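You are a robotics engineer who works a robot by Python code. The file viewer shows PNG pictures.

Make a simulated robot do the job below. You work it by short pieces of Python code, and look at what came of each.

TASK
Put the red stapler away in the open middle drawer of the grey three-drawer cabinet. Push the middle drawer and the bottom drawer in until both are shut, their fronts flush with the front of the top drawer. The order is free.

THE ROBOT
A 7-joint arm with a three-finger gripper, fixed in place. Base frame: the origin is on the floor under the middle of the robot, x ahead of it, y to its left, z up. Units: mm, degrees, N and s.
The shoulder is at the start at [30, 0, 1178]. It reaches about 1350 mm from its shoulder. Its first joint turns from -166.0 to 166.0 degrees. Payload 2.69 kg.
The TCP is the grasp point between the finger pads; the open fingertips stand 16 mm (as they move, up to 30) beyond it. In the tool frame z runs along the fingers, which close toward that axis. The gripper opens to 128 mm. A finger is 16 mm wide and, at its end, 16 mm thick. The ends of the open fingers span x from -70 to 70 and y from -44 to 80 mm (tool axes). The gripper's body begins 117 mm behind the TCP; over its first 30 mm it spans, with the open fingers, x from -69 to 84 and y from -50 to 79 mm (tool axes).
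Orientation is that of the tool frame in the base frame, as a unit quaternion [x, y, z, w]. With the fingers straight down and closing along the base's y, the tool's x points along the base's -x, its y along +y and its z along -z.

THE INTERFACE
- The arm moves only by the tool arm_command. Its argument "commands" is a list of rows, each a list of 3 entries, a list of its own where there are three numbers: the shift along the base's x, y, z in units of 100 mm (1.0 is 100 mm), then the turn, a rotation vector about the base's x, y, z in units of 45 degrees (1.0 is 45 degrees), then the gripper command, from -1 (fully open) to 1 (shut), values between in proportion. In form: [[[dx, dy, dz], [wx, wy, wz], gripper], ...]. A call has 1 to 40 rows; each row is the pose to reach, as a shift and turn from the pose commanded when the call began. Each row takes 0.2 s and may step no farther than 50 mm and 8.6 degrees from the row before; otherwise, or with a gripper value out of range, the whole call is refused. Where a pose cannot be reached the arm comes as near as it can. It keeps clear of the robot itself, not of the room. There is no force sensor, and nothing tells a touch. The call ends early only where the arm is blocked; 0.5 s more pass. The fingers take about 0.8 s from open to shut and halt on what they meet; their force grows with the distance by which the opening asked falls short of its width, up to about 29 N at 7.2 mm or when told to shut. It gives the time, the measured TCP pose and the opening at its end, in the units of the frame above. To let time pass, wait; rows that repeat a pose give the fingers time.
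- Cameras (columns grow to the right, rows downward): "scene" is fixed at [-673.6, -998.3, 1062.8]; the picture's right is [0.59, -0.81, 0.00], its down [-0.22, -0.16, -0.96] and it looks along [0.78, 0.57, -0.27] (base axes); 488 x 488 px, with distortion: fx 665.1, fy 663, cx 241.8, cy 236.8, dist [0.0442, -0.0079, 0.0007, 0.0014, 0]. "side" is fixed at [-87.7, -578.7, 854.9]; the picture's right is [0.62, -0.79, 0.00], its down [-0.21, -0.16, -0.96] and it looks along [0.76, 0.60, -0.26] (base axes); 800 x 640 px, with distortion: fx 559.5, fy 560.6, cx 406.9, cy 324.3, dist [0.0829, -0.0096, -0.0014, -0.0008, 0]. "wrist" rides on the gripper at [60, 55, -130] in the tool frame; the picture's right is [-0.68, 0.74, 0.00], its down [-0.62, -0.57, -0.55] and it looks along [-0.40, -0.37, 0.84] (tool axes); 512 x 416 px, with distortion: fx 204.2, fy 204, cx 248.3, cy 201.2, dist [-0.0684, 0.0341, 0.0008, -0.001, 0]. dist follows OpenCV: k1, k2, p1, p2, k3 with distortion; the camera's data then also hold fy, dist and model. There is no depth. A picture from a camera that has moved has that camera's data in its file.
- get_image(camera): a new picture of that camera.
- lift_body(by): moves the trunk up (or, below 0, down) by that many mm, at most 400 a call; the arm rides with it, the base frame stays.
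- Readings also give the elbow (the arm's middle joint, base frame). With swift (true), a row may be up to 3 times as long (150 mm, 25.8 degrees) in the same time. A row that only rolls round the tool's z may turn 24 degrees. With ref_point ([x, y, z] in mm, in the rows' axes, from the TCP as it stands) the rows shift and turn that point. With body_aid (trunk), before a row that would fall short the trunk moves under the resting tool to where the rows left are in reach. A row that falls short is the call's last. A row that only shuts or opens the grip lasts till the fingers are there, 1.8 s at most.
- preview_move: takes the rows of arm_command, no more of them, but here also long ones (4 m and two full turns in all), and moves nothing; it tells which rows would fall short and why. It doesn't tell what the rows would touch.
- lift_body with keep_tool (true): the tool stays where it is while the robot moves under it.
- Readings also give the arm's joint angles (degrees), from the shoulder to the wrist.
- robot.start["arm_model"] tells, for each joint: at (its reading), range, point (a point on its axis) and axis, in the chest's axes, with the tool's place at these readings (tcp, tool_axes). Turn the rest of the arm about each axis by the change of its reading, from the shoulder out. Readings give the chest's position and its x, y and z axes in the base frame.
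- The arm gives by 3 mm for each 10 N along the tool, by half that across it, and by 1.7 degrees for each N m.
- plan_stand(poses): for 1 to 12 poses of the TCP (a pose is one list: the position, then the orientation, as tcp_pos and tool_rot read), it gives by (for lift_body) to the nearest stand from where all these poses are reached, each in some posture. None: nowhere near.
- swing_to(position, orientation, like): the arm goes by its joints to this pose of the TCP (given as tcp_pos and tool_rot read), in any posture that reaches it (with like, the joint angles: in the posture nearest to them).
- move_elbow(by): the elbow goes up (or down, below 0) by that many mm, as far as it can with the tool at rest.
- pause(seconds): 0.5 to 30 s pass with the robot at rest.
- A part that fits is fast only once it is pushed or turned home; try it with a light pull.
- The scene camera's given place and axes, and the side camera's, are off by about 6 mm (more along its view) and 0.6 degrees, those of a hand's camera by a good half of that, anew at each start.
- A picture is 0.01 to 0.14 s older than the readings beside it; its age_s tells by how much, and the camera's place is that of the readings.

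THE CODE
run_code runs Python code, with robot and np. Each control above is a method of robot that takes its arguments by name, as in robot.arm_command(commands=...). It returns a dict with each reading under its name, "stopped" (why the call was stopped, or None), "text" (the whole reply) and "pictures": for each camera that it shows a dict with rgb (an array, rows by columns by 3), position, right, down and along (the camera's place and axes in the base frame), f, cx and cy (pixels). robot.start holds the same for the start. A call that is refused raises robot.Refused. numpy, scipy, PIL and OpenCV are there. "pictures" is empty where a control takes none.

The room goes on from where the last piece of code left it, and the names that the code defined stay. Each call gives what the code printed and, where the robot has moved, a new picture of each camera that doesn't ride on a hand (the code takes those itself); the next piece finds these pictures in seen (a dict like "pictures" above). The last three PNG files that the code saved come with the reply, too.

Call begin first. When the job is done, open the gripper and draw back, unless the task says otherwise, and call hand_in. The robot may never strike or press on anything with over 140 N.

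Request:
begin()

```text
The code runs in /workdir/runs/start0.
clock: 0.0
tcp_pos: [713.7, 371.6, 993.1]
tool_rot: [0.0, 1.0, 0.0, -0.001]
finger_gap: 128.3
joint angles: [-28.5, 27.2, 21.7, 81.7, 0.0, 49.4, 28.5]
elbow: [347.2, 171.7, 1573.7]
trunk travel left (down, up): [-125.0, 225.0]
chest position: [-0.1, -0.2, 1177.7]
chest axes: [[1.0, -0.0002, -0.0001], [0.0002, 1.0, -0.0001], [0.0001, 0.0001, 1.0]]
at 0 s; pictures: scene, side
```

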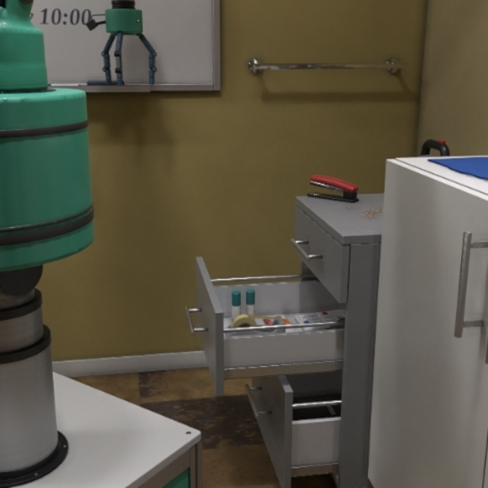

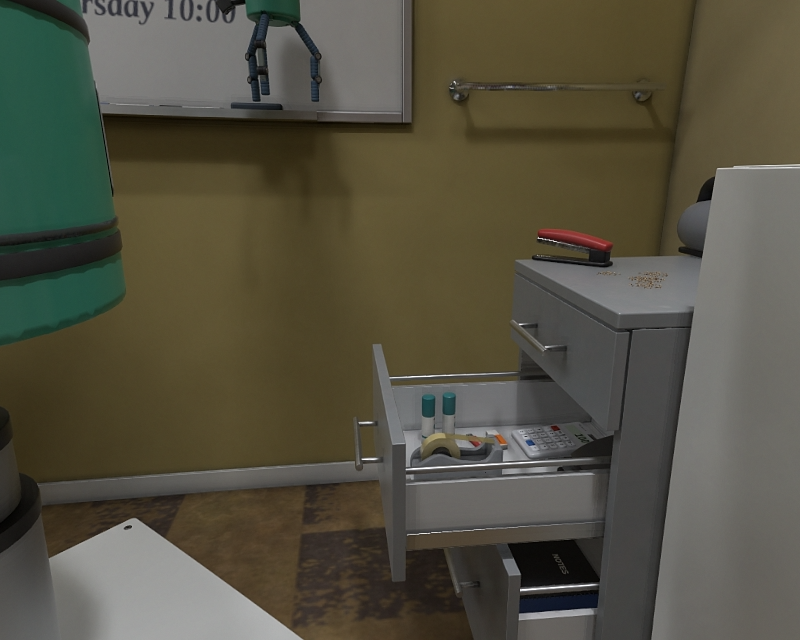

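```python
import numpy as np, cv2
from PIL import Image
print(robot.start.keys())
print(robot.start['text'])
print(robot.start['arm_model'])
r=robot.get_image(camera='wrist')
print(r.keys()); print(r['text'])
p=r['pictures']['wrist']
print({k:v for k,v in p.items() if k!='rgb'})
Image.fromarray(p['rgb']).resize((1024,832),Image.LANCZOS).save('w.png')
for c in ['scene','side']:
    print({k:v for k,v in robot.start['pictures'][c].items() if k!='rgb'})
```

```text
dict_keys(['stopped', 'text', 'clock', 'tcp_pos', 'tool_rot', 'finger_gap', 'joint angles', 'elbow', 'trunk travel left (down, up)', 'chest position', 'chest axes', 'pictures', 'arm_model'])
clock: 0.0
tcp_pos: [713.7, 371.6, 993.1]
tool_rot: [0.0, 1.0, 0.0, -0.001]
finger_gap: 128.3
joint angles: [-28.5, 27.2, 21.7, 81.7, 0.0, 49.4, 28.5]
elbow: [347.2, 171.7, 1573.7]
trunk travel left (down, up): [-125.0, 225.0]
chest position: [-0.1, -0.2, 1177.7]
chest axes: [[1.0, -0.0002, -0.0001], [0.0002, 1.0, -0.0001], [0.0001, 0.0001, 1.0]]
{'at': [-28.54, 27.21, 21.7, 81.73, 0.0, 49.37, 28.55], 'range': [[-164.0, 164.0], [-84.0, 118.0], [-26.0, 95.0], [2.0, 147.0], [-164.0, 164.0], [-115.0, 115.0], [-172.0, 172.0]], 'point': [[29.9, -0.1, -177.7], [29.9, -0.1, 0.3], [140.5, 60.1, 245.4], [349.0, 173.4, 392.7], [483.3, 246.4, 320.8], [714.0, 371.9, 95.6], [714.0, 371.9, 25.6]], 'axis': [[0.0001, 0.0001, -1.0], [-0.4777, 0.8785, 0.0], [-0.4777, 0.8785, 0.0], [-0.4777, 0.8785, 0.0], [0.6668, 0.3626, -0.6511], [-0.4777, 0.8785, 0.0], [0.0001, 0.0, -1.0]], 'slides': [False, False, False, False, False, False, False], 'tcp': [714.0, 371.9, -184.4], 'tool_axes': [[-1.0, 0.0002, -0.0001], [0.0002, 1.0, 0.0], [0.0001, 0.0, -1.0]]}
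dict_keys(['stopped', 'text', 'taken', 'pictures'])
taken
{'position': array([ 655.1,  425.9, 1122.6]), 'right': array([ 0.677 ,  0.736 , -0.0018]), 'down': array([ 0.6163, -0.5656,  0.548 ]), 'along': array([ 0.4023, -0.3721, -0.8365]), 'f': 204.2, 'cx': 248.3, 'cy': 201.2, 'fy': 204.0, 'dist': array([-0.0684,  0.0341,  0.0008, -0.001 ,  0.    ]), 'model': 'radial', 'age_s': 0.048}
{'position': array([-673.6, -998.3, 1062.8]), 'right': array([ 0.5887, -0.8083,  0.    ]), 'down': array([-0.2196, -0.16  , -0.9624]), 'along': array([ 0.7779,  0.5666, -0.2717]), 'f': 665.1, 'cx': 241.8, 'cy': 236.8, 'fy': 663.0, 'dist': array([ 0.0442, -0.0079,  0.0007,  0.0014,  0.    ]), 'model': 'radial', 'age_s': 0.044}
{'position': array([ -87.7, -578.7,  854.9]), 'right': array([ 0.617 , -0.7869,  0.    ]), 'down': array([-0.2073, -0.1626, -0.9647]), 'along': array([ 0.7591,  0.5952, -0.2635]), 'f': 559.5, 'cx': 406.9, 'cy': 324.3, 'fy': 560.6, 'dist': array([ 0.0829, -0.0096, -0.0014, -0.0008,  0.    ]), 'model': 'radial', 'age_s': 0.036}
at 0 s; pictures: w.png
```

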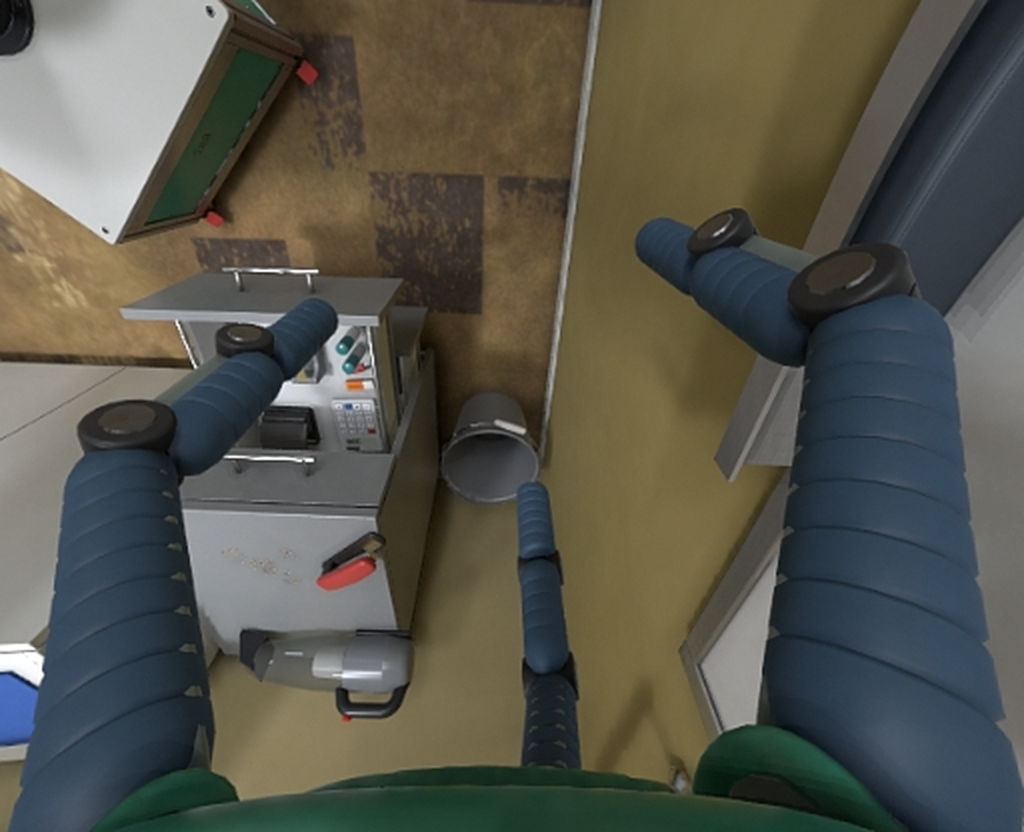

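```python
from scipy.spatial.transform import Rotation as Rot
def KD(p):
    return np.array([[p['f'],0,p['cx']],[0,p['fy'],p['cy']],[0,0,1.]]), np.array(p['dist'],float)
def Rc(p): return np.array([p['right'],p['down'],p['along']],float)
def ray(p,u,v):
    K,D=KD(p)
    x=cv2.undistortPointsIter(np.array([[[u,v]]],float),K,D,None,None,(3,100,1e-9))[0,0]
    d=Rc(p).T@np.array([x[0],x[1],1.]); return np.array(p['position'],float), d/np.linalg.norm(d)
def proj(p,P):
    K,D=KD(p); P=np.atleast_2d(np.array(P,float))
    Q=(P-np.array(p['position']))@Rc(p).T
    return cv2.projectPoints(Q,np.zeros(3),np.zeros(3),K,D)[0][:,0]
def onz(p,u,v,z):
    o,d=ray(p,u,v); return o+d*(z-o[2])/d[2]
def tri(*obs):
    A=np.zeros((3,3));b=np.zeros(3);rs=[]
    for p,u,v in obs:
        o,d=ray(p,u,v);M=np.eye(3)-np.outer(d,d);A+=M;b+=M@o;rs.append((o,M))
    X=np.linalg.solve(A,b)
    return X.round(1),[round(float(np.linalg.norm(M@(X-o))),1) for o,M in rs]
def crop(p,box,s,name,grid=20):
    x0,y0,x1,y1=box
    im=cv2.resize(p['rgb'][y0:y1,x0:x1],None,fx=s,fy=s,interpolation=cv2.INTER_CUBIC).copy()
    if grid:
        for x in range((x0//grid+1)*grid,x1,grid):
            X=int((x-x0+.5)*s); cv2.line(im,(X,0),(X,10),(255,255,0),1); cv2.putText(im,str(x),(X-12,22),0,.4,(255,255,0),1)
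        for y in range((y0//grid+1)*grid,y1,grid):
            Y=int((y-y0+.5)*s); cv2.line(im,(0,Y),(10,Y),(255,255,0),1); cv2.putText(im,str(y),(12,Y+4),0,.4,(255,255,0),1)
    Image.fromarray(im).save(name)
w0=p; sc0=robot.start['pictures']['scene']; sd0=robot.start['pictures']['side']
crop(sd0,(340,200,740,640),2.5,'a.png')
crop(sc0,(170,150,410,488),3.5,'b.png')
crop(w0,(50,120,250,370),4.5,'c.png')
```

```text
at 0 s; pictures: a.png, b.png, c.png
```

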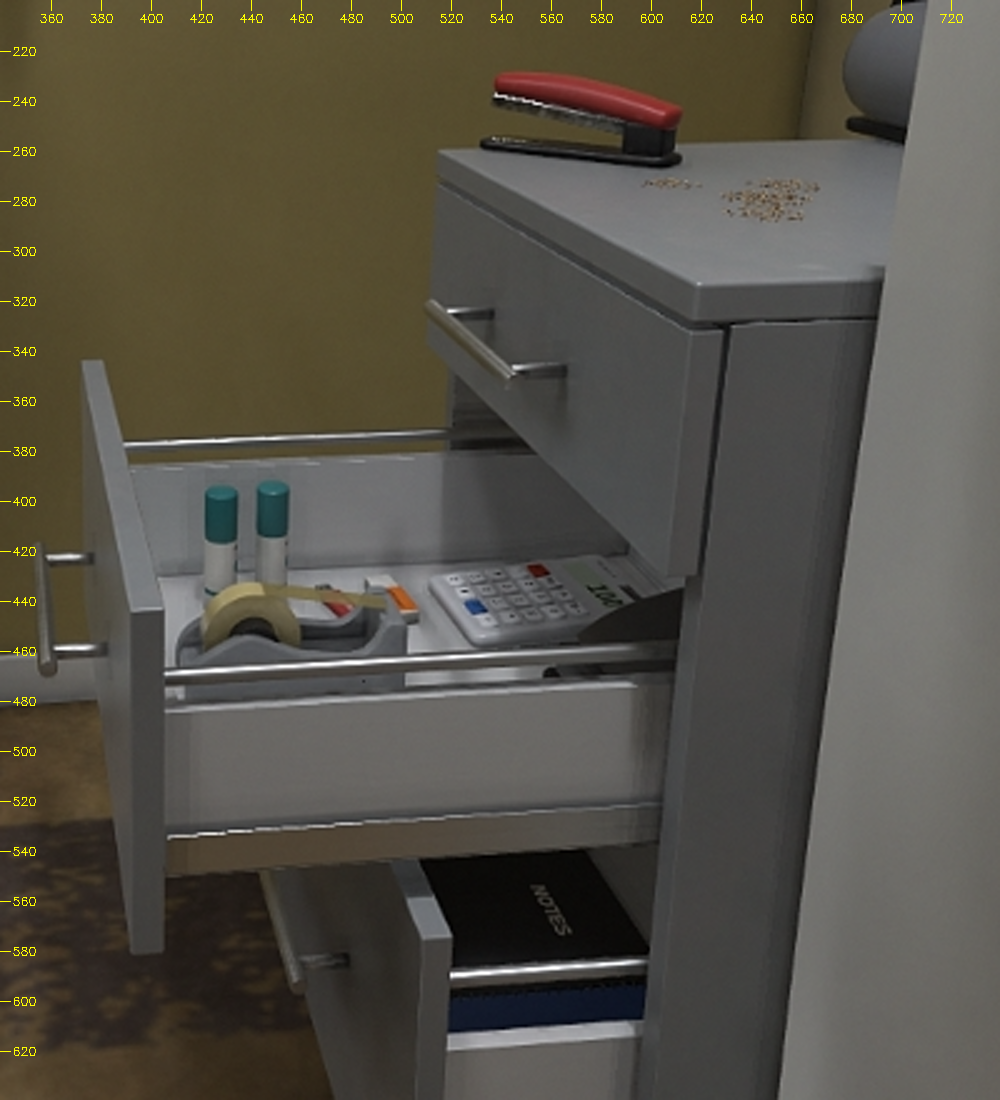

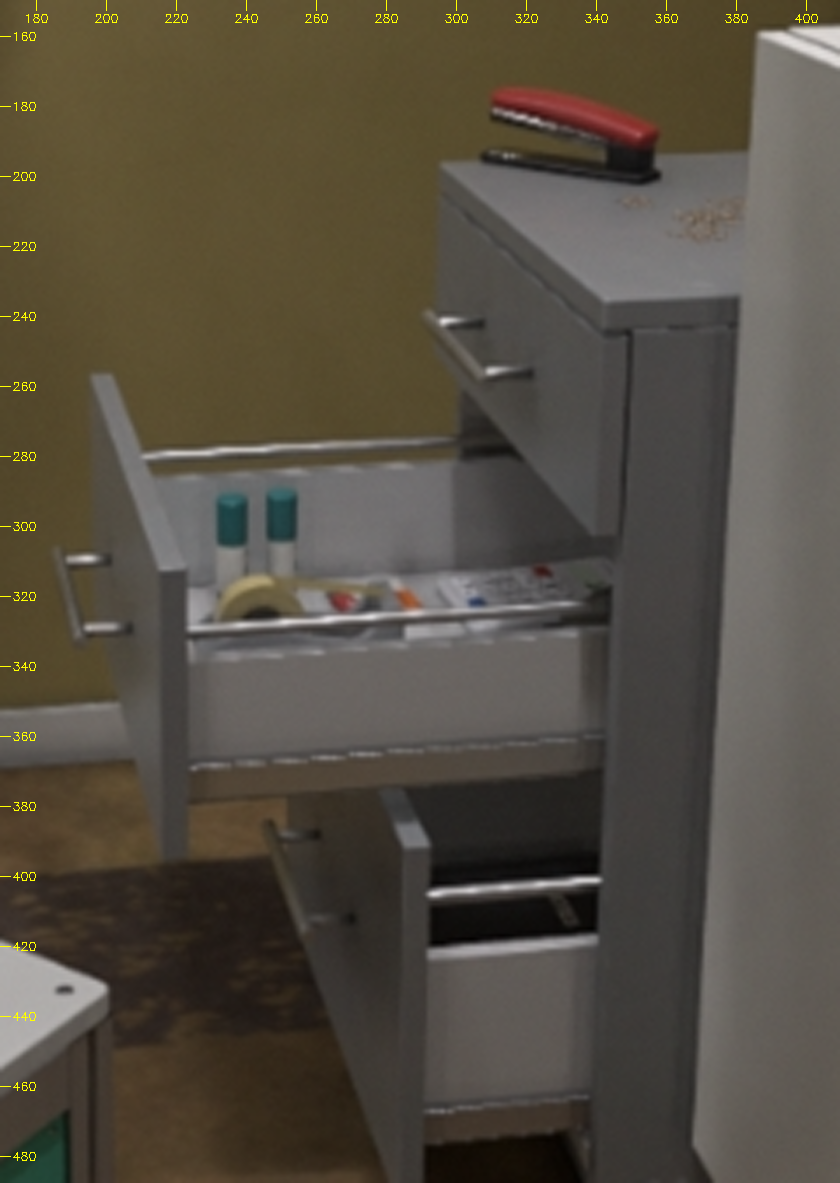

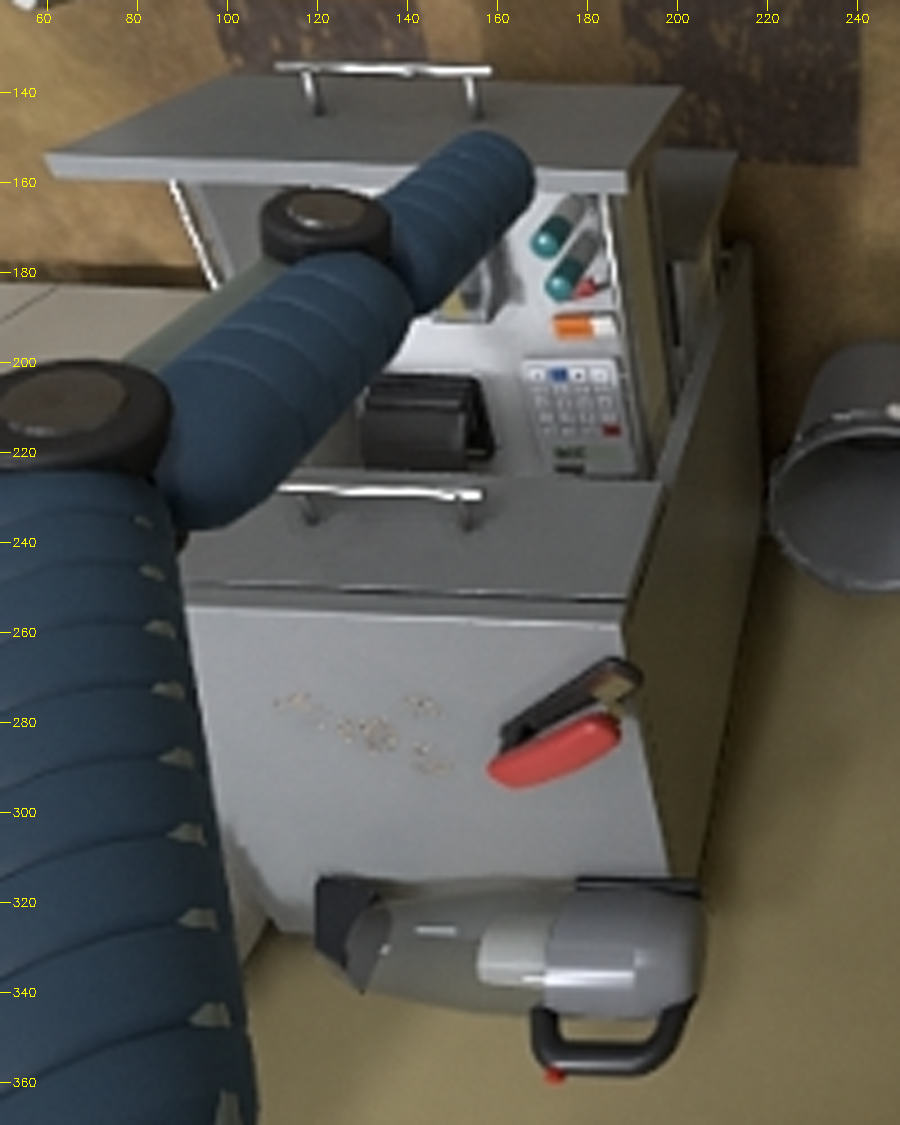

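```python
def cc(p,x0,y0,s): return lambda X,Y:(p,x0+X/s-.5,y0+Y/s-.5)
A=cc(sd0,340,200,2.5);B=cc(sc0,170,150,3.5);C=cc(w0,50,120,4.5)
print('top far front',tri(A(439,151),B(441,163),C(622,624)))
print('top near front',tri(A(697,284),B(606,303)))
print('mid far outer top',tri(A(82,361),B(91,375),C(629,171)))
print('mid near outer top',tri(A(133,611),B(160,572),C(47,155)))
print('mid near inner top',tri(A(163,609),B(186,570),C(54,177)))
print('mid near outer bottom',tri(A(131,953),B(163,860)))
print('mid handle far',tri(A(39,546),B(58,550),C(491,71)))
print('mid handle near',tri(A(48,672),B(80,643),C(277,67)))
print('top handle far',tri(A(429,303),B(428,314),C(482,495)))
print('top front far bottom',tri(A(428,343),C(661,483)))
print('bottom near outer top',tri(A(422,939),B(403,851)))
print('stapler base nose',tri(A(481,144),B(481,156),C(634,668)))
print('stapler red nose',tri(A(495,80),B(492,96),C(616,722)))
print('stapler red rear',tri(A(681,114),B(658,134),C(492,772)))
print('glue1 top',tri(A(221,490),B(232,497),C(545,243)))
print('glue2 top',tri(A(273,485),B(282,492),C(559,286)))
print('calc red',tri(A(538,571),B(542,571),C(611,430)))
print('calc blue',tri(A(475,606),B(476,602),C(560,374)))
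print('orange',tri(A(402,598),B(408,598),C(572,327)))
```

```text
top far front (array([894.3, -60.6, 678.6]), [15.5, 18.7, 3.7])
top near front (array([ 476.1, -407.7,  710.1]), [6.2, 6.2])
mid far outer top (array([695.8, 137. , 516.3]), [14.3, 21.4, 7.3])
mid near outer top (array([ 405.5, -158.1,  512.8]), [11.1, 17.8, 6.9])
mid near inner top (array([ 415.6, -170.4,  513.8]), [10.6, 17.5, 7.1])
mid near outer bottom (array([ 467.3, -102.3,  252.8]), [9.9, 9.9])
mid handle far (array([579.2,  75.4, 417.7]), [13.0, 20.1, 7.5])
mid handle near (array([461. , -45.1, 414.3]), [10.9, 18.8, 8.4])
top handle far (array([ 778.4, -121.3,  590.1]), [13.5, 17.7, 4.4])
top front far bottom (array([897.1, -69.1, 527.9]), [4.9, 4.9])
bottom near outer top (array([ 544.1, -253.2,  282.1]), [14.5, 14.5])
stapler base nose (array([923.7, -81.9, 683.6]), [14.6, 21.0, 7.2])
stapler red nose (array([925.4, -87.7, 731.3]), [16.8, 18.9, 3.1])
stapler red rear (array([ 913.8, -235.7,  716.9]), [16.0, 14.5, 2.8])
glue1 top (array([ 6.949e+02, -6.000e-01,  4.423e+02]), [14.4, 19.2, 4.9])
glue2 top (array([727. , -25.3, 442.2]), [14.7, 19.2, 4.6])
calc red (array([ 873. , -176.2,  364. ]), [13.9, 19.2, 5.4])
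calc blue (array([ 796. , -161.3,  359.9]), [13.9, 19.2, 5.3])
orange (array([ 773.6, -111.7,  357.9]), [15.5, 17.8, 2.3])
at 0 s; pictures: none, as the robot has not moved
```

```python
S={'p':np.array(robot.start['tcp_pos'],float),'R':Rot.from_quat(robot.start['tool_rot']),'g':-1.0}
def show(r):
    print('t',r['clock'],'stopped',r['stopped'],'tcp',r['tcp_pos'],'rot',r['tool_rot'],'gap',r['finger_gap'],'\n  J',r['joint angles'],'elbow',r['elbow'],'trunk',r['trunk travel left (down, up)'])
def sync(r):
    S['p']=np.array(r['tcp_pos'],float);S['R']=Rot.from_quat(r['tool_rot'])
def rows_to(p=None,R=None,g=None,step=35,astep=7,hold=0):
    p=S['p'] if p is None else np.array(p,float); R=S['R'] if R is None else R; g=S['g'] if g is None else g
    dp=p-S['p']; w=(R*S['R'].inv()).as_rotvec(degrees=True)
    n=int(max(1,np.ceil(np.linalg.norm(dp)/step),np.ceil(np.linalg.norm(w)/astep)))
    rows=[[list(map(float,dp*k/n/100)),list(map(float,w*k/n/45)),float(g)] for k in range(1,n+1)]
    rows+= [rows[-1]]*hold
    return rows,p,R,g
def move(p=None,R=None,g=None,step=35,astep=7,hold=0,quiet=False,**kw):
    rows,p,R,g=rows_to(p,R,g,step,astep,hold)
    assert len(rows)<=40,len(rows)
    r=robot.arm_command(commands=rows,**kw)
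    S['g']=g
    if r['stopped']: sync(r); print('STOP',r['text'])
    else: S['p']=p;S['R']=R
    S['r']=r
    if not quiet: show(r)
    return r
def prev(p=None,R=None,g=None):
    rows,p,R,g=rows_to(p,R,g,45,8)
    print(robot.preview_move(commands=rows)['text'])
def down(yaw): return Rot.from_euler('z',yaw,degrees=True)*Rot.from_quat([0,1,0,0])
W=[w0]
def wrist(name=None,s=2):
    p=robot.get_image(camera='wrist')['pictures']['wrist']; p['tcp']=np.array(S['r']['tcp_pos']);p['rot']=np.array(S['r']['tool_rot']); W.append(p)
    if name: crop(p,(0,0,512,416),s,name,grid=50)
    print('W',len(W)-1,p['position'])
    return p
prev([640,40,950],down(0))
r=move([640,40,950],down(0)); print(r['text']); wrist('a.png')
```

```text
every row is in reach
t 2.6 stopped None tcp [640.4, 38.9, 949.3] rot [0.0, 1.0, 0.001, -0.001] gap 128.3 
  J [-3.7, 12.5, 30.4, 101.7, 0.2, 35.4, 3.5] elbow [308.2, 17.9, 1617.8] trunk [-125.0, 225.0]
clock: 2.6
tcp_pos: [640.4, 38.9, 949.3]
tool_rot: [0.0, 1.0, 0.001, -0.001]
finger_gap: 128.3
joint angles: [-3.7, 12.5, 30.4, 101.7, 0.2, 35.4, 3.5]
elbow: [308.2, 17.9, 1617.8]
joints allow a turn about the tool's z of: [160.0, -170.0]
trunk travel left (down, up): [-125.0, 225.0]
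chest position: [-0.1, -0.4, 1177.7]
chest axes: [[1.0, -0.0002, 0.0], [0.0002, 1.0, 0.0001], [0.0, -0.0001, 1.0]]
W 1 [ 580.6   93.9 1079.2]
at 3 s; pictures: scene, side, a.png
```

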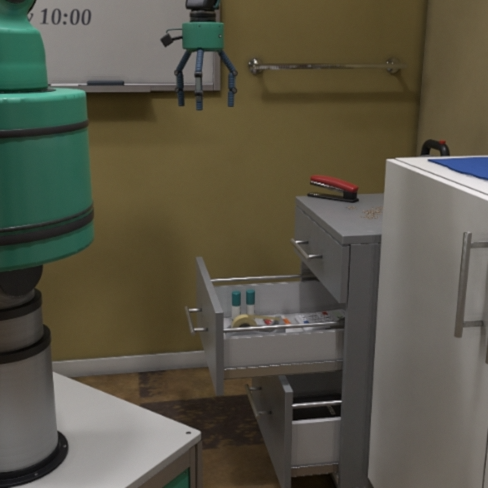

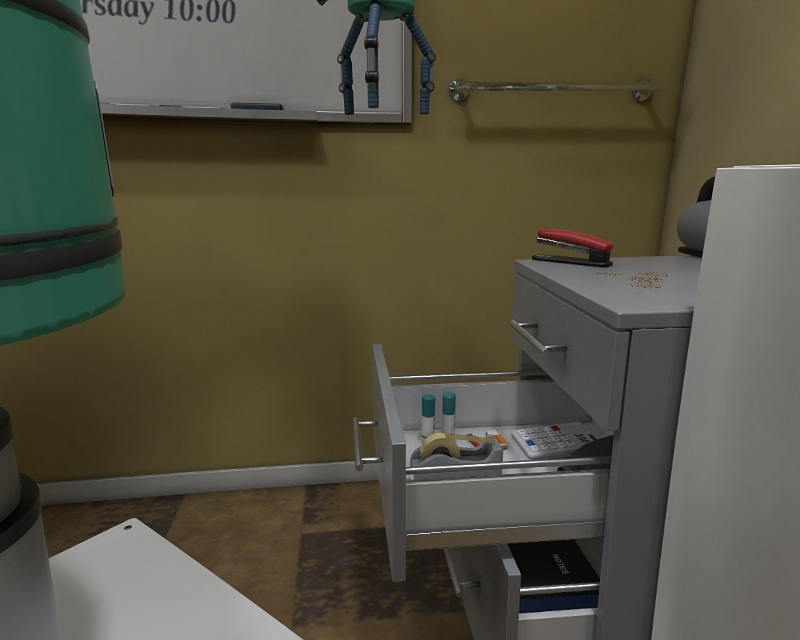

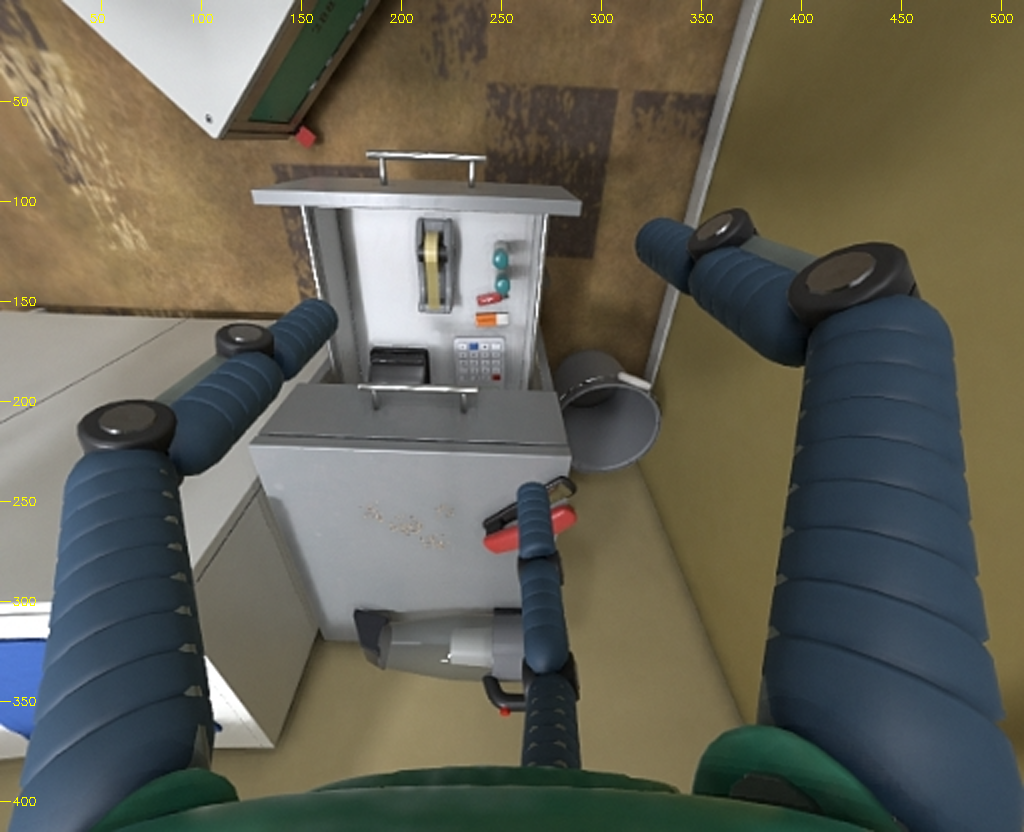

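```python
move([800,-60,880],down(0)); wrist('a.png')
move([640,-90,800],down(0)); wrist('b.png')
crop(W[1],(110,60,310,290),5,'c.png')
```

```text
t 4.3 stopped None tcp [799.9, -62.0, 878.7] rot [0.001, 1.0, 0.001, -0.001] gap 128.3 
  J [4.6, 32.5, 26.3, 80.3, 0.2, 41.2, -4.8] elbow [434.0, -36.5, 1513.3] trunk [-125.0, 225.0]
W 2 [ 741.6   -8.1 1009.9]
t 5.9 stopped None tcp [641.1, -89.2, 800.3] rot [0.0, 1.0, 0.0, 0.002] gap 128.3 
  J [8.3, 23.7, 36.4, 96.4, 0.1, 23.3, -8.5] elbow [397.5, -52.9, 1532.1] trunk [-125.0, 225.0]
W 3 [581.  -35.9 930. ]
at 6 s; pictures: scene, side, a.png, b.png, c.png
```

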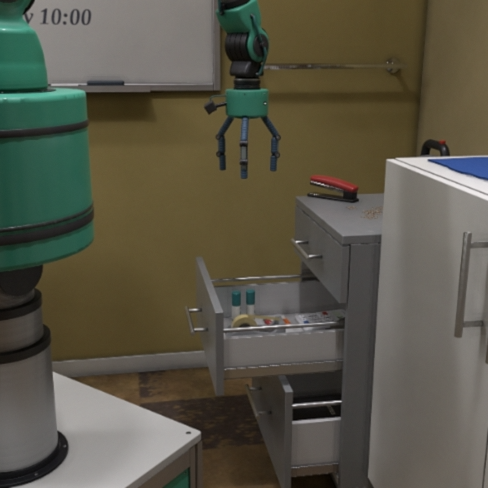

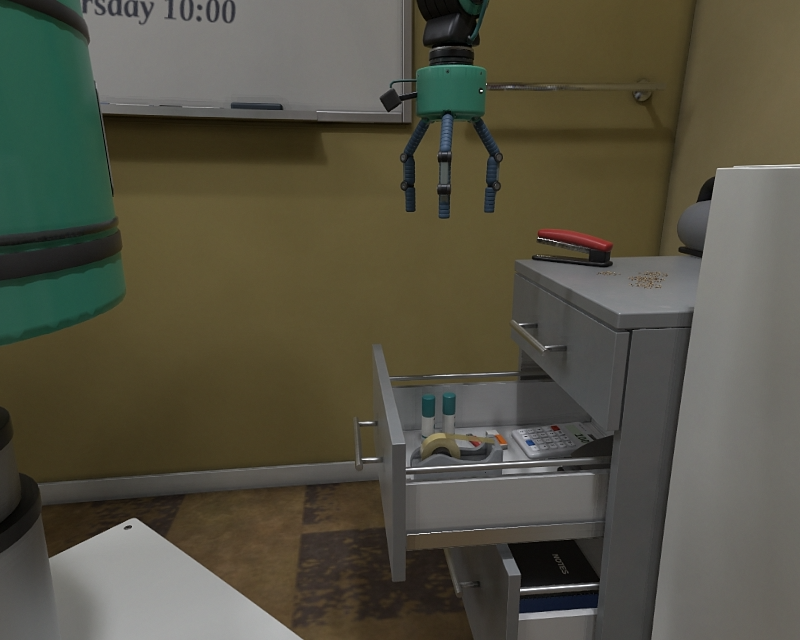

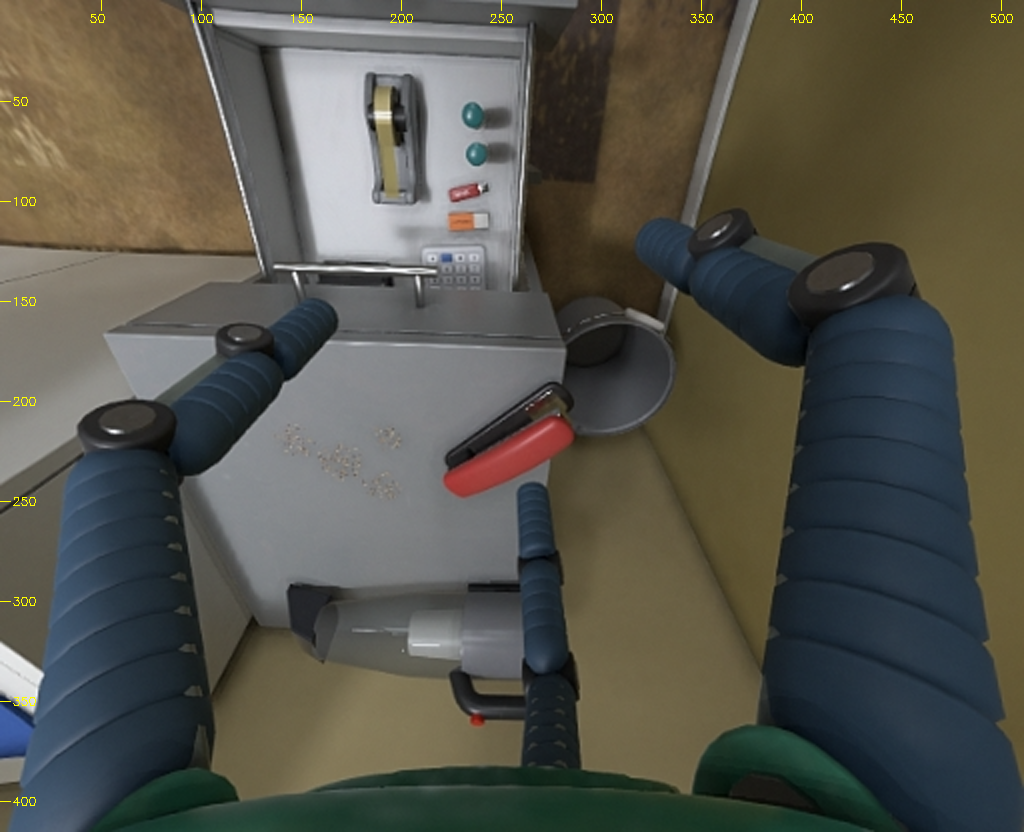

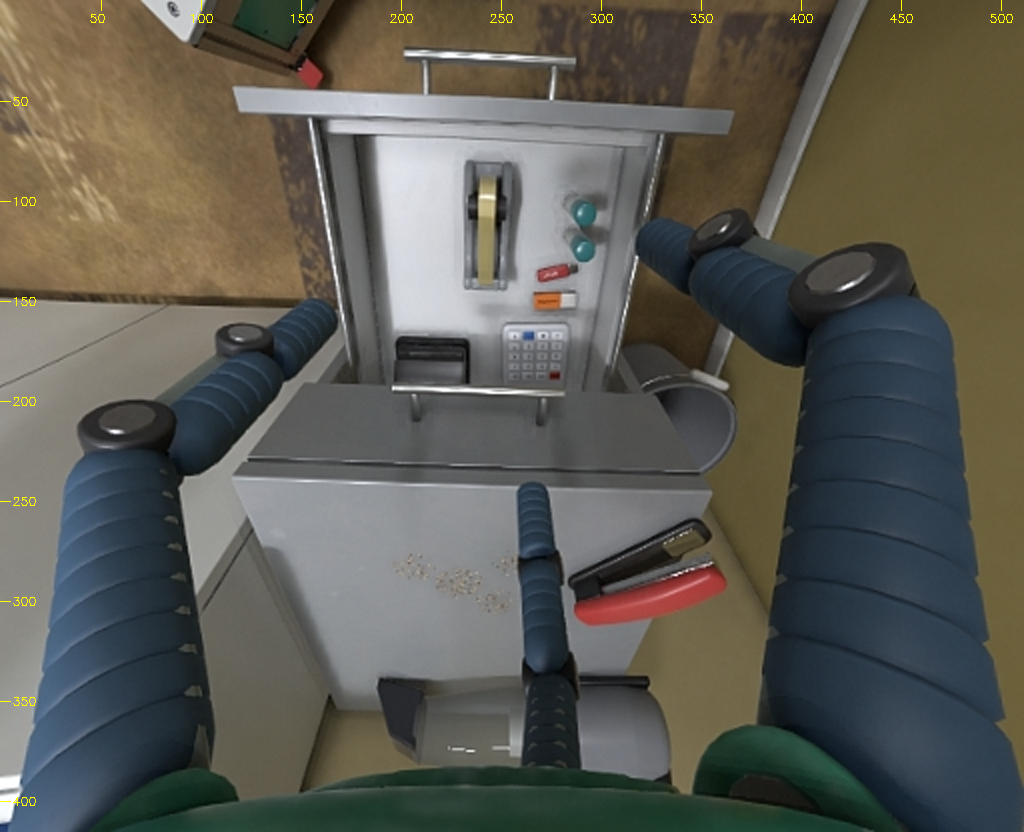

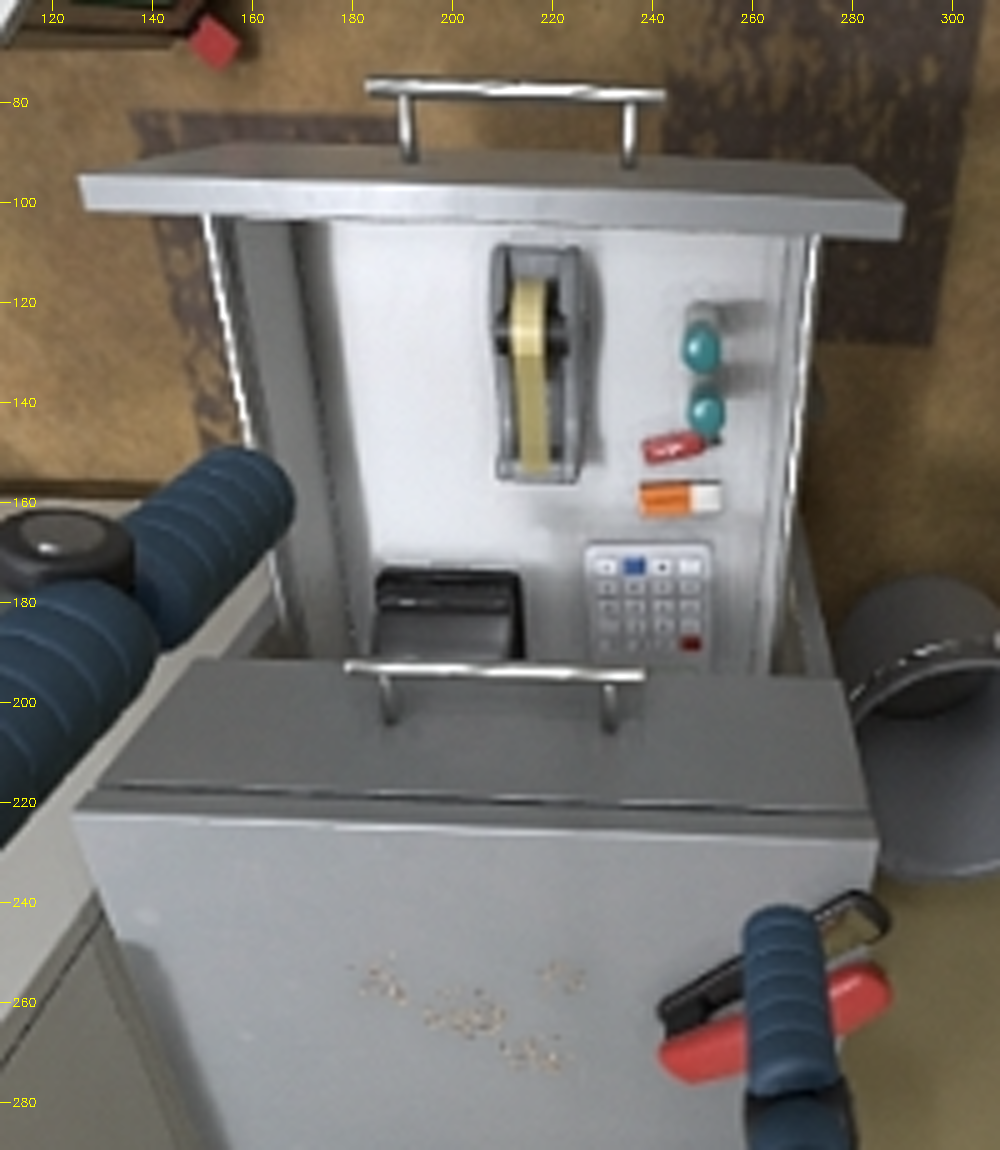

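```python
D=cc(W[1],110,60,5);E=cc(W[2],0,0,2);F=cc(W[3],0,0,2)
pts={}
def T(n,*o):
    X,res=tri(*o);pts[n]=(X,o);print(n,X,res)
np.set_printoptions(suppress=True,precision=1)
T('top far front',C(622,624),D(878,841),E(565,348),F(712,490))
T('top near front',D(75,809),E(104,335),F(233,476))
T('mid far outer top',C(629,171),D(905,205),F(733,111))
T('mid far inner top',C(627,193),D(900,240),F(728,134))
T('mid near outer top',C(47,155),D(79,175),F(233,87))
T('mid near inner top',C(54,177),D(85,210),F(239,112))
T('mid handle far',C(491,71),D(665,96),F(576,63))
T('mid handle near',C(277,67),D(366,87),F(404,53))
T('top handle far',C(482,495),D(643,677),E(437,272),F(564,393))
T('top handle near',D(345,667),E(274,267),F(392,388))
T('top front far bottom',C(661,483),D(838,680),E(549,293),F(655,394))
T('top front near bottom',D(193,658),E(207,282),F(303,382))
T('glue1',C(545,243),D(701,350),E(472,115),F(585,213))
T('glue2',C(559,286),D(707,413),E(476,154),F(583,250))
T('calc blue',C(560,374),D(634,567),E(447,258),F(529,336))
T('orange',C(572,327),D(665,498),E(461,221),F(546,300))
T('tape front left',D(495,247),E(366,74),F(466,162))
T('tape front right',D(580,249),E(413,76),F(512,164))
T('tape rear left',D(498,480),E(373,202),F(464,288))
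T('tape rear right',D(578,482),E(415,204),F(504,290))
T('punch fl',C(366,377),D(378,571),F(397,338))
T('floor near front corner',E(262,47),F(370,136))
crop(W[2],(200,170,310,270),9,'a.png',10)
crop(W[3],(270,235,380,335),9,'b.png',10)
```

```text
top far front [900.9 -70.6 674.1] [1.2, 0.1, 1.5, 1.6]
top near front [ 604.8 -366.9  674.3] [3.2, 1.7, 1.5]
mid far outer top [700.6 129.6 512.7] [0.5, 0.4, 0.7]
mid far inner top [710.9 117.4 517.4] [0.8, 0.6, 0.4]
mid near outer top [ 405.1 -168.8  509.6] [2.0, 1.3, 2.0]
mid near inner top [ 416.3 -180.6  511.2] [1.3, 1.3, 1.2]
mid handle far [584.1  69.  417.5] [0.5, 1.0, 1.1]
mid handle near [465.3 -51.1 416.7] [0.8, 0.6, 0.9]
top handle far [ 783.4 -131.5  585. ] [0.4, 0.3, 0.6, 0.8]
top handle near [ 663.5 -250.6  587.2] [1.1, 0.1, 1.1]
top front far bottom [897.4 -69.7 520.5] [1.1, 1.2, 2.2, 0.3]
top front near bottom [ 603.1 -365.8  518.9] [1.3, 1.1, 0.2]
glue1 [698.9  -9.3 435.3] [0.4, 1.0, 0.9, 0.2]
glue2 [731.  -34.3 433.7] [0.6, 1.9, 0.5, 0.9]
calc blue [ 801.7 -172.   353.2] [0.5, 0.4, 0.4, 1.3]
orange [ 776.8 -116.9  352. ] [0.9, 1.6, 0.9, 0.9]
tape front left [570.9 -77.4 356.5] [2.3, 2.1, 0.9]
tape front right [611.1 -36.9 349.5] [0.8, 0.6, 1.2]
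tape rear left [ 675.3 -180.7  395.1] [1.1, 0.6, 0.7]
tape rear right [ 716.5 -144.5  383.2] [1.2, 1.4, 2.2]
punch fl [ 666.7 -321.1  356.1] [0.5, 0.9, 1.1]
floor near front corner [ 481.1 -140.3  392.9] [4.6, 4.6]
at 6 s; pictures: a.png, b.png
```

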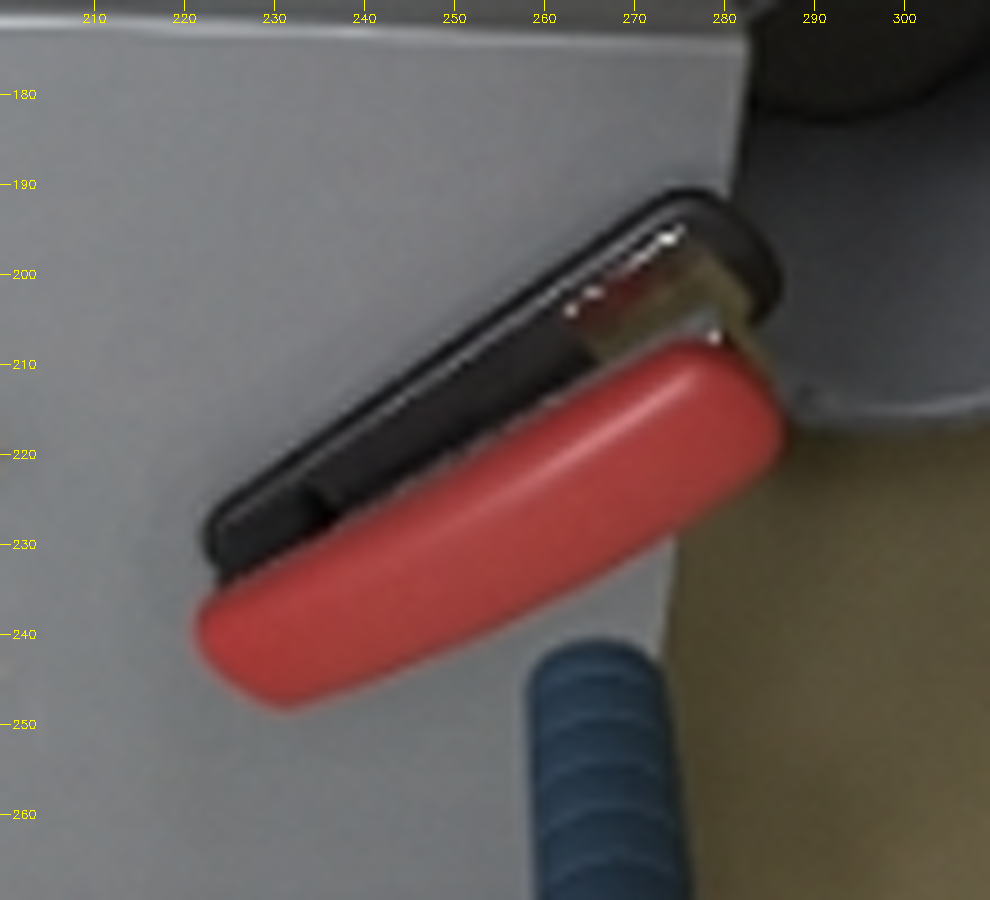

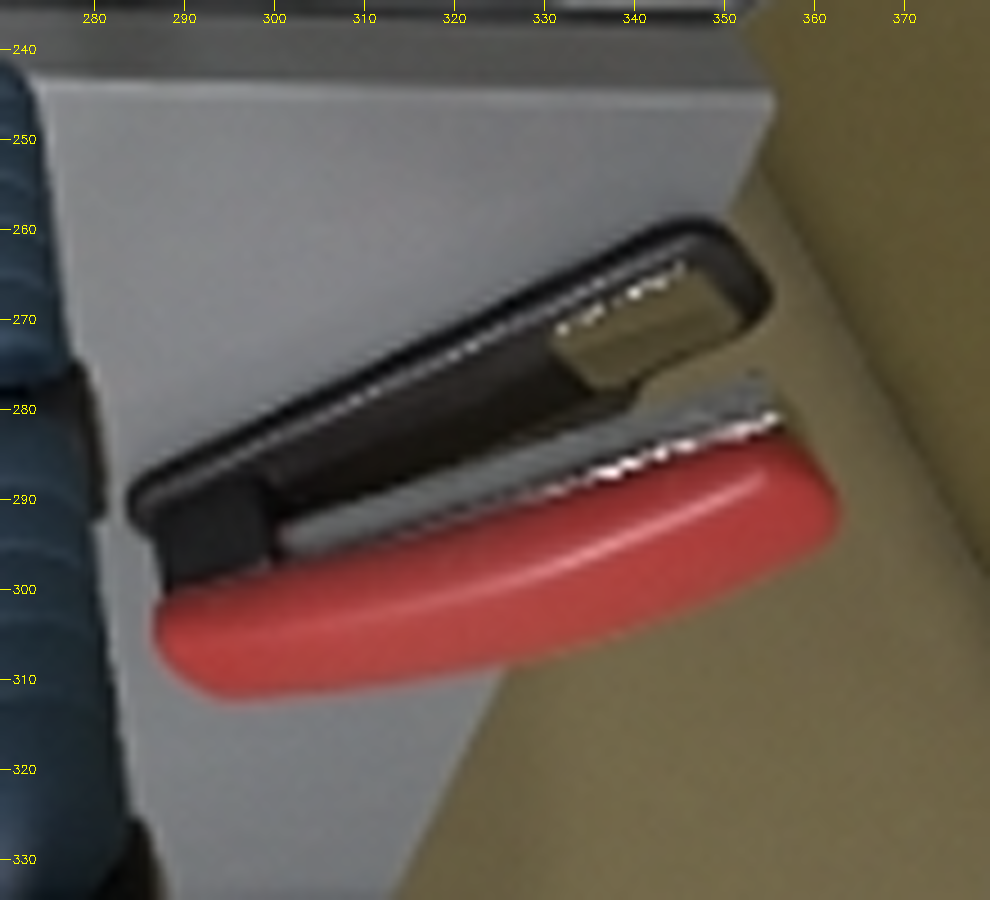

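```python
O=np.array([752.0,-218.4,0]); U=np.array([0.7066,0.7076,0]); N=np.array([-0.7076,0.7066,0]); Z=np.array([0,0,1.])
def cab(P): P=np.array(P,float)-O; return np.array([P@U,P@N,P[2]])
def wld(u,n,z): return O+u*U+n*N+z*Z
for k,(X,o) in pts.items(): print(k,cab(X))
def ortho(p,f,ar,br,s,tick=20):
    a=np.arange(ar[0],ar[1],1/s);b=np.arange(br[0],br[1],1/s)
    AA,BB=np.meshgrid(a,b)
    P=f(AA.reshape(-1,1),BB.reshape(-1,1))
    uv=proj(p,P).reshape(len(b),len(a),2).astype(np.float32)
    im=cv2.remap(p['rgb'],uv[...,0],uv[...,1],cv2.INTER_CUBIC)
    for x in range(int(np.ceil(ar[0]/tick))*tick,ar[1],tick):
        X=int((x-ar[0])*s); cv2.line(im,(X,0),(X,8),(255,255,0),1); cv2.putText(im,str(x),(X-12,20),0,.35,(255,255,0),1)
        for y in range(int(np.ceil(br[0]/tick))*tick,br[1],tick):
            cv2.circle(im,(X,int((y-br[0])*s)),1,(0,255,255),-1)
    for y in range(int(np.ceil(br[0]/tick))*tick,br[1],tick):
        Y=int((y-br[0])*s); cv2.putText(im,str(y),(2,Y+4),0,.35,(255,255,0),1)
    return im
def save(im,n): Image.fromarray(im).save(n)
save(np.hstack([ortho(W[i],lambda a,b:wld(a,b,341),(-220,220),(-60,300),1.6,40) for i in (2,3)]),'a.png')
save(np.hstack([ortho(W[i],lambda a,b:a*np.array([1,0,0])+b*np.array([0,1,0])+680*Z,(860,1000),(-280,-40),3.5) for i in (2,3)]),'b.png')
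```

```text
top far front [209.8  -0.9 674.1]
top near front [-209.1   -0.8  674.3]
mid far outer top [209.9 282.3 512.7]
mid far inner top [208.6 266.4 517.4]
mid near outer top [-210.   280.5  509.6]
mid near inner top [-210.5  264.3  511.2]
mid handle far [ 84.7 321.9 417.5]
mid handle near [-84.2 321.1 416.7]
top handle far [ 83.7  39.2 585. ]
top handle near [-85.3  39.9 587.2]
top front far bottom [208.    2.2 520.5]
top front near bottom [-209.5    1.2  518.9]
glue1 [110.4 185.3 435.3]
glue2 [115.4 144.9 433.7]
calc blue [ 68.   -2.4 353.2]
orange [ 89.3  54.2 352. ]
tape front left [-28.2 227.8 356.5]
tape front right [ 28.9 227.9 349.5]
tape rear left [-27.5  80.9 395.1]
tape rear right [ 27.2  77.3 383.2]
punch fl [-132.9  -12.2  356.1]
floor near front corner [-136.2  246.9  392.9]
at 6 s; pictures: a.png, b.png
```

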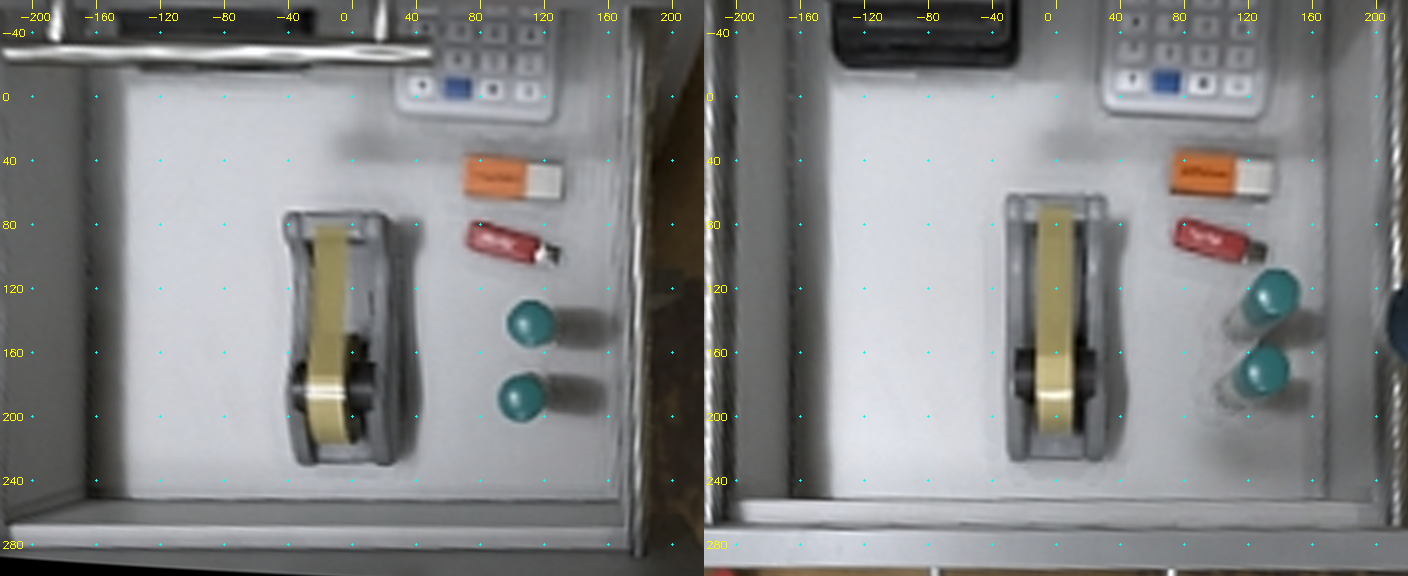

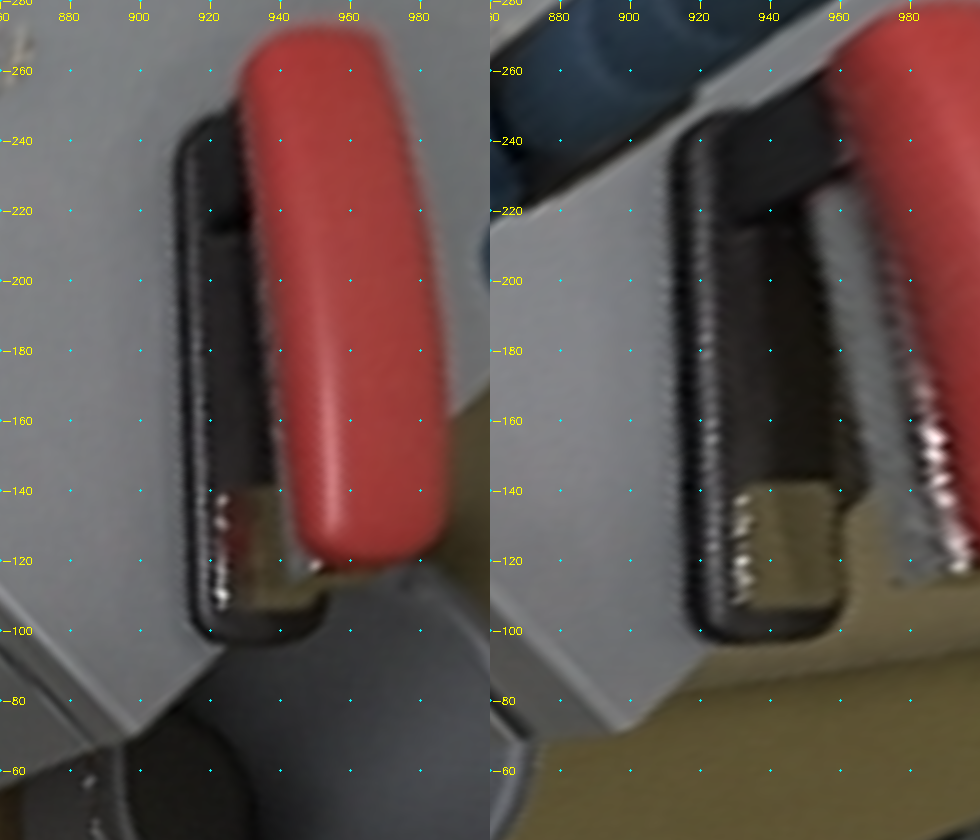

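```python
move([640,-90,800],down(-92))
ims=[];SD={}
for g in (-1,-0.2,0.3,0.55):
    r=move(g=g,hold=3)
    s=robot.get_image(camera='side')['pictures']['side'];SD[g]=s; w=wrist()
    ims.append(cv2.resize(s['rgb'][40:240,380:520],None,fx=2.6,fy=2.6,interpolation=cv2.INTER_CUBIC))
save(np.hstack(ims),'a.png')
save(np.vstack([np.hstack([W[-4]['rgb'],W[-3]['rgb']]),np.hstack([W[-2]['rgb'],W[-1]['rgb']])]),'b.png')
print(proj(s,[[640,-90,800],[640,-90,784],[640,-90,770]]))
```

```text
t 9.1 stopped None tcp [641.3, -89.5, 800.8] rot [0.719, 0.695, 0.0, 0.0] gap 128.3 
  J [8.3, 23.5, 36.7, 96.1, 0.0, 23.7, 83.8] elbow [401.8, -55.7, 1528.5] trunk [-125.0, 225.0]
t 10.0 stopped None tcp [641.0, -90.8, 799.2] rot [0.719, 0.695, 0.0, 0.0] gap 128.3 
  J [8.3, 23.5, 36.7, 96.1, -0.1, 23.6, 83.6] elbow [401.8, -55.7, 1528.5] trunk [-125.0, 225.0]
W 4 [697.4 -31.8 928.5]
t 11.8 stopped None tcp [641.3, -90.7, 799.4] rot [0.717, 0.697, 0.0, 0.0] gap 76.7 
  J [8.3, 23.5, 36.7, 96.1, -0.1, 23.7, 83.6] elbow [401.8, -55.7, 1528.5] trunk [-125.0, 225.0]
W 5 [697.7 -31.8 928.7]
t 13.2 stopped None tcp [641.4, -90.7, 799.1] rot [0.717, 0.697, 0.0, 0.0] gap 44.7 
  J [8.3, 23.6, 36.7, 96.0, -0.1, 23.7, 83.6] elbow [401.8, -55.7, 1528.5] trunk [-125.0, 225.0]
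W 6 [697.8 -31.8 928.3]
t 14.6 stopped None tcp [641.5, -90.7, 798.7] rot [0.717, 0.697, 0.0, 0.0] gap 29.0 
  J [8.3, 23.6, 36.7, 96.0, -0.1, 23.7, 83.6] elbow [401.8, -55.7, 1528.5] trunk [-125.0, 225.0]
W 7 [697.9 -33.  929.9]
[[449.1 207.8]
 [448.9 218.6]
 [448.7 227.8]]
at 15 s; pictures: scene, side, a.png, b.png
```

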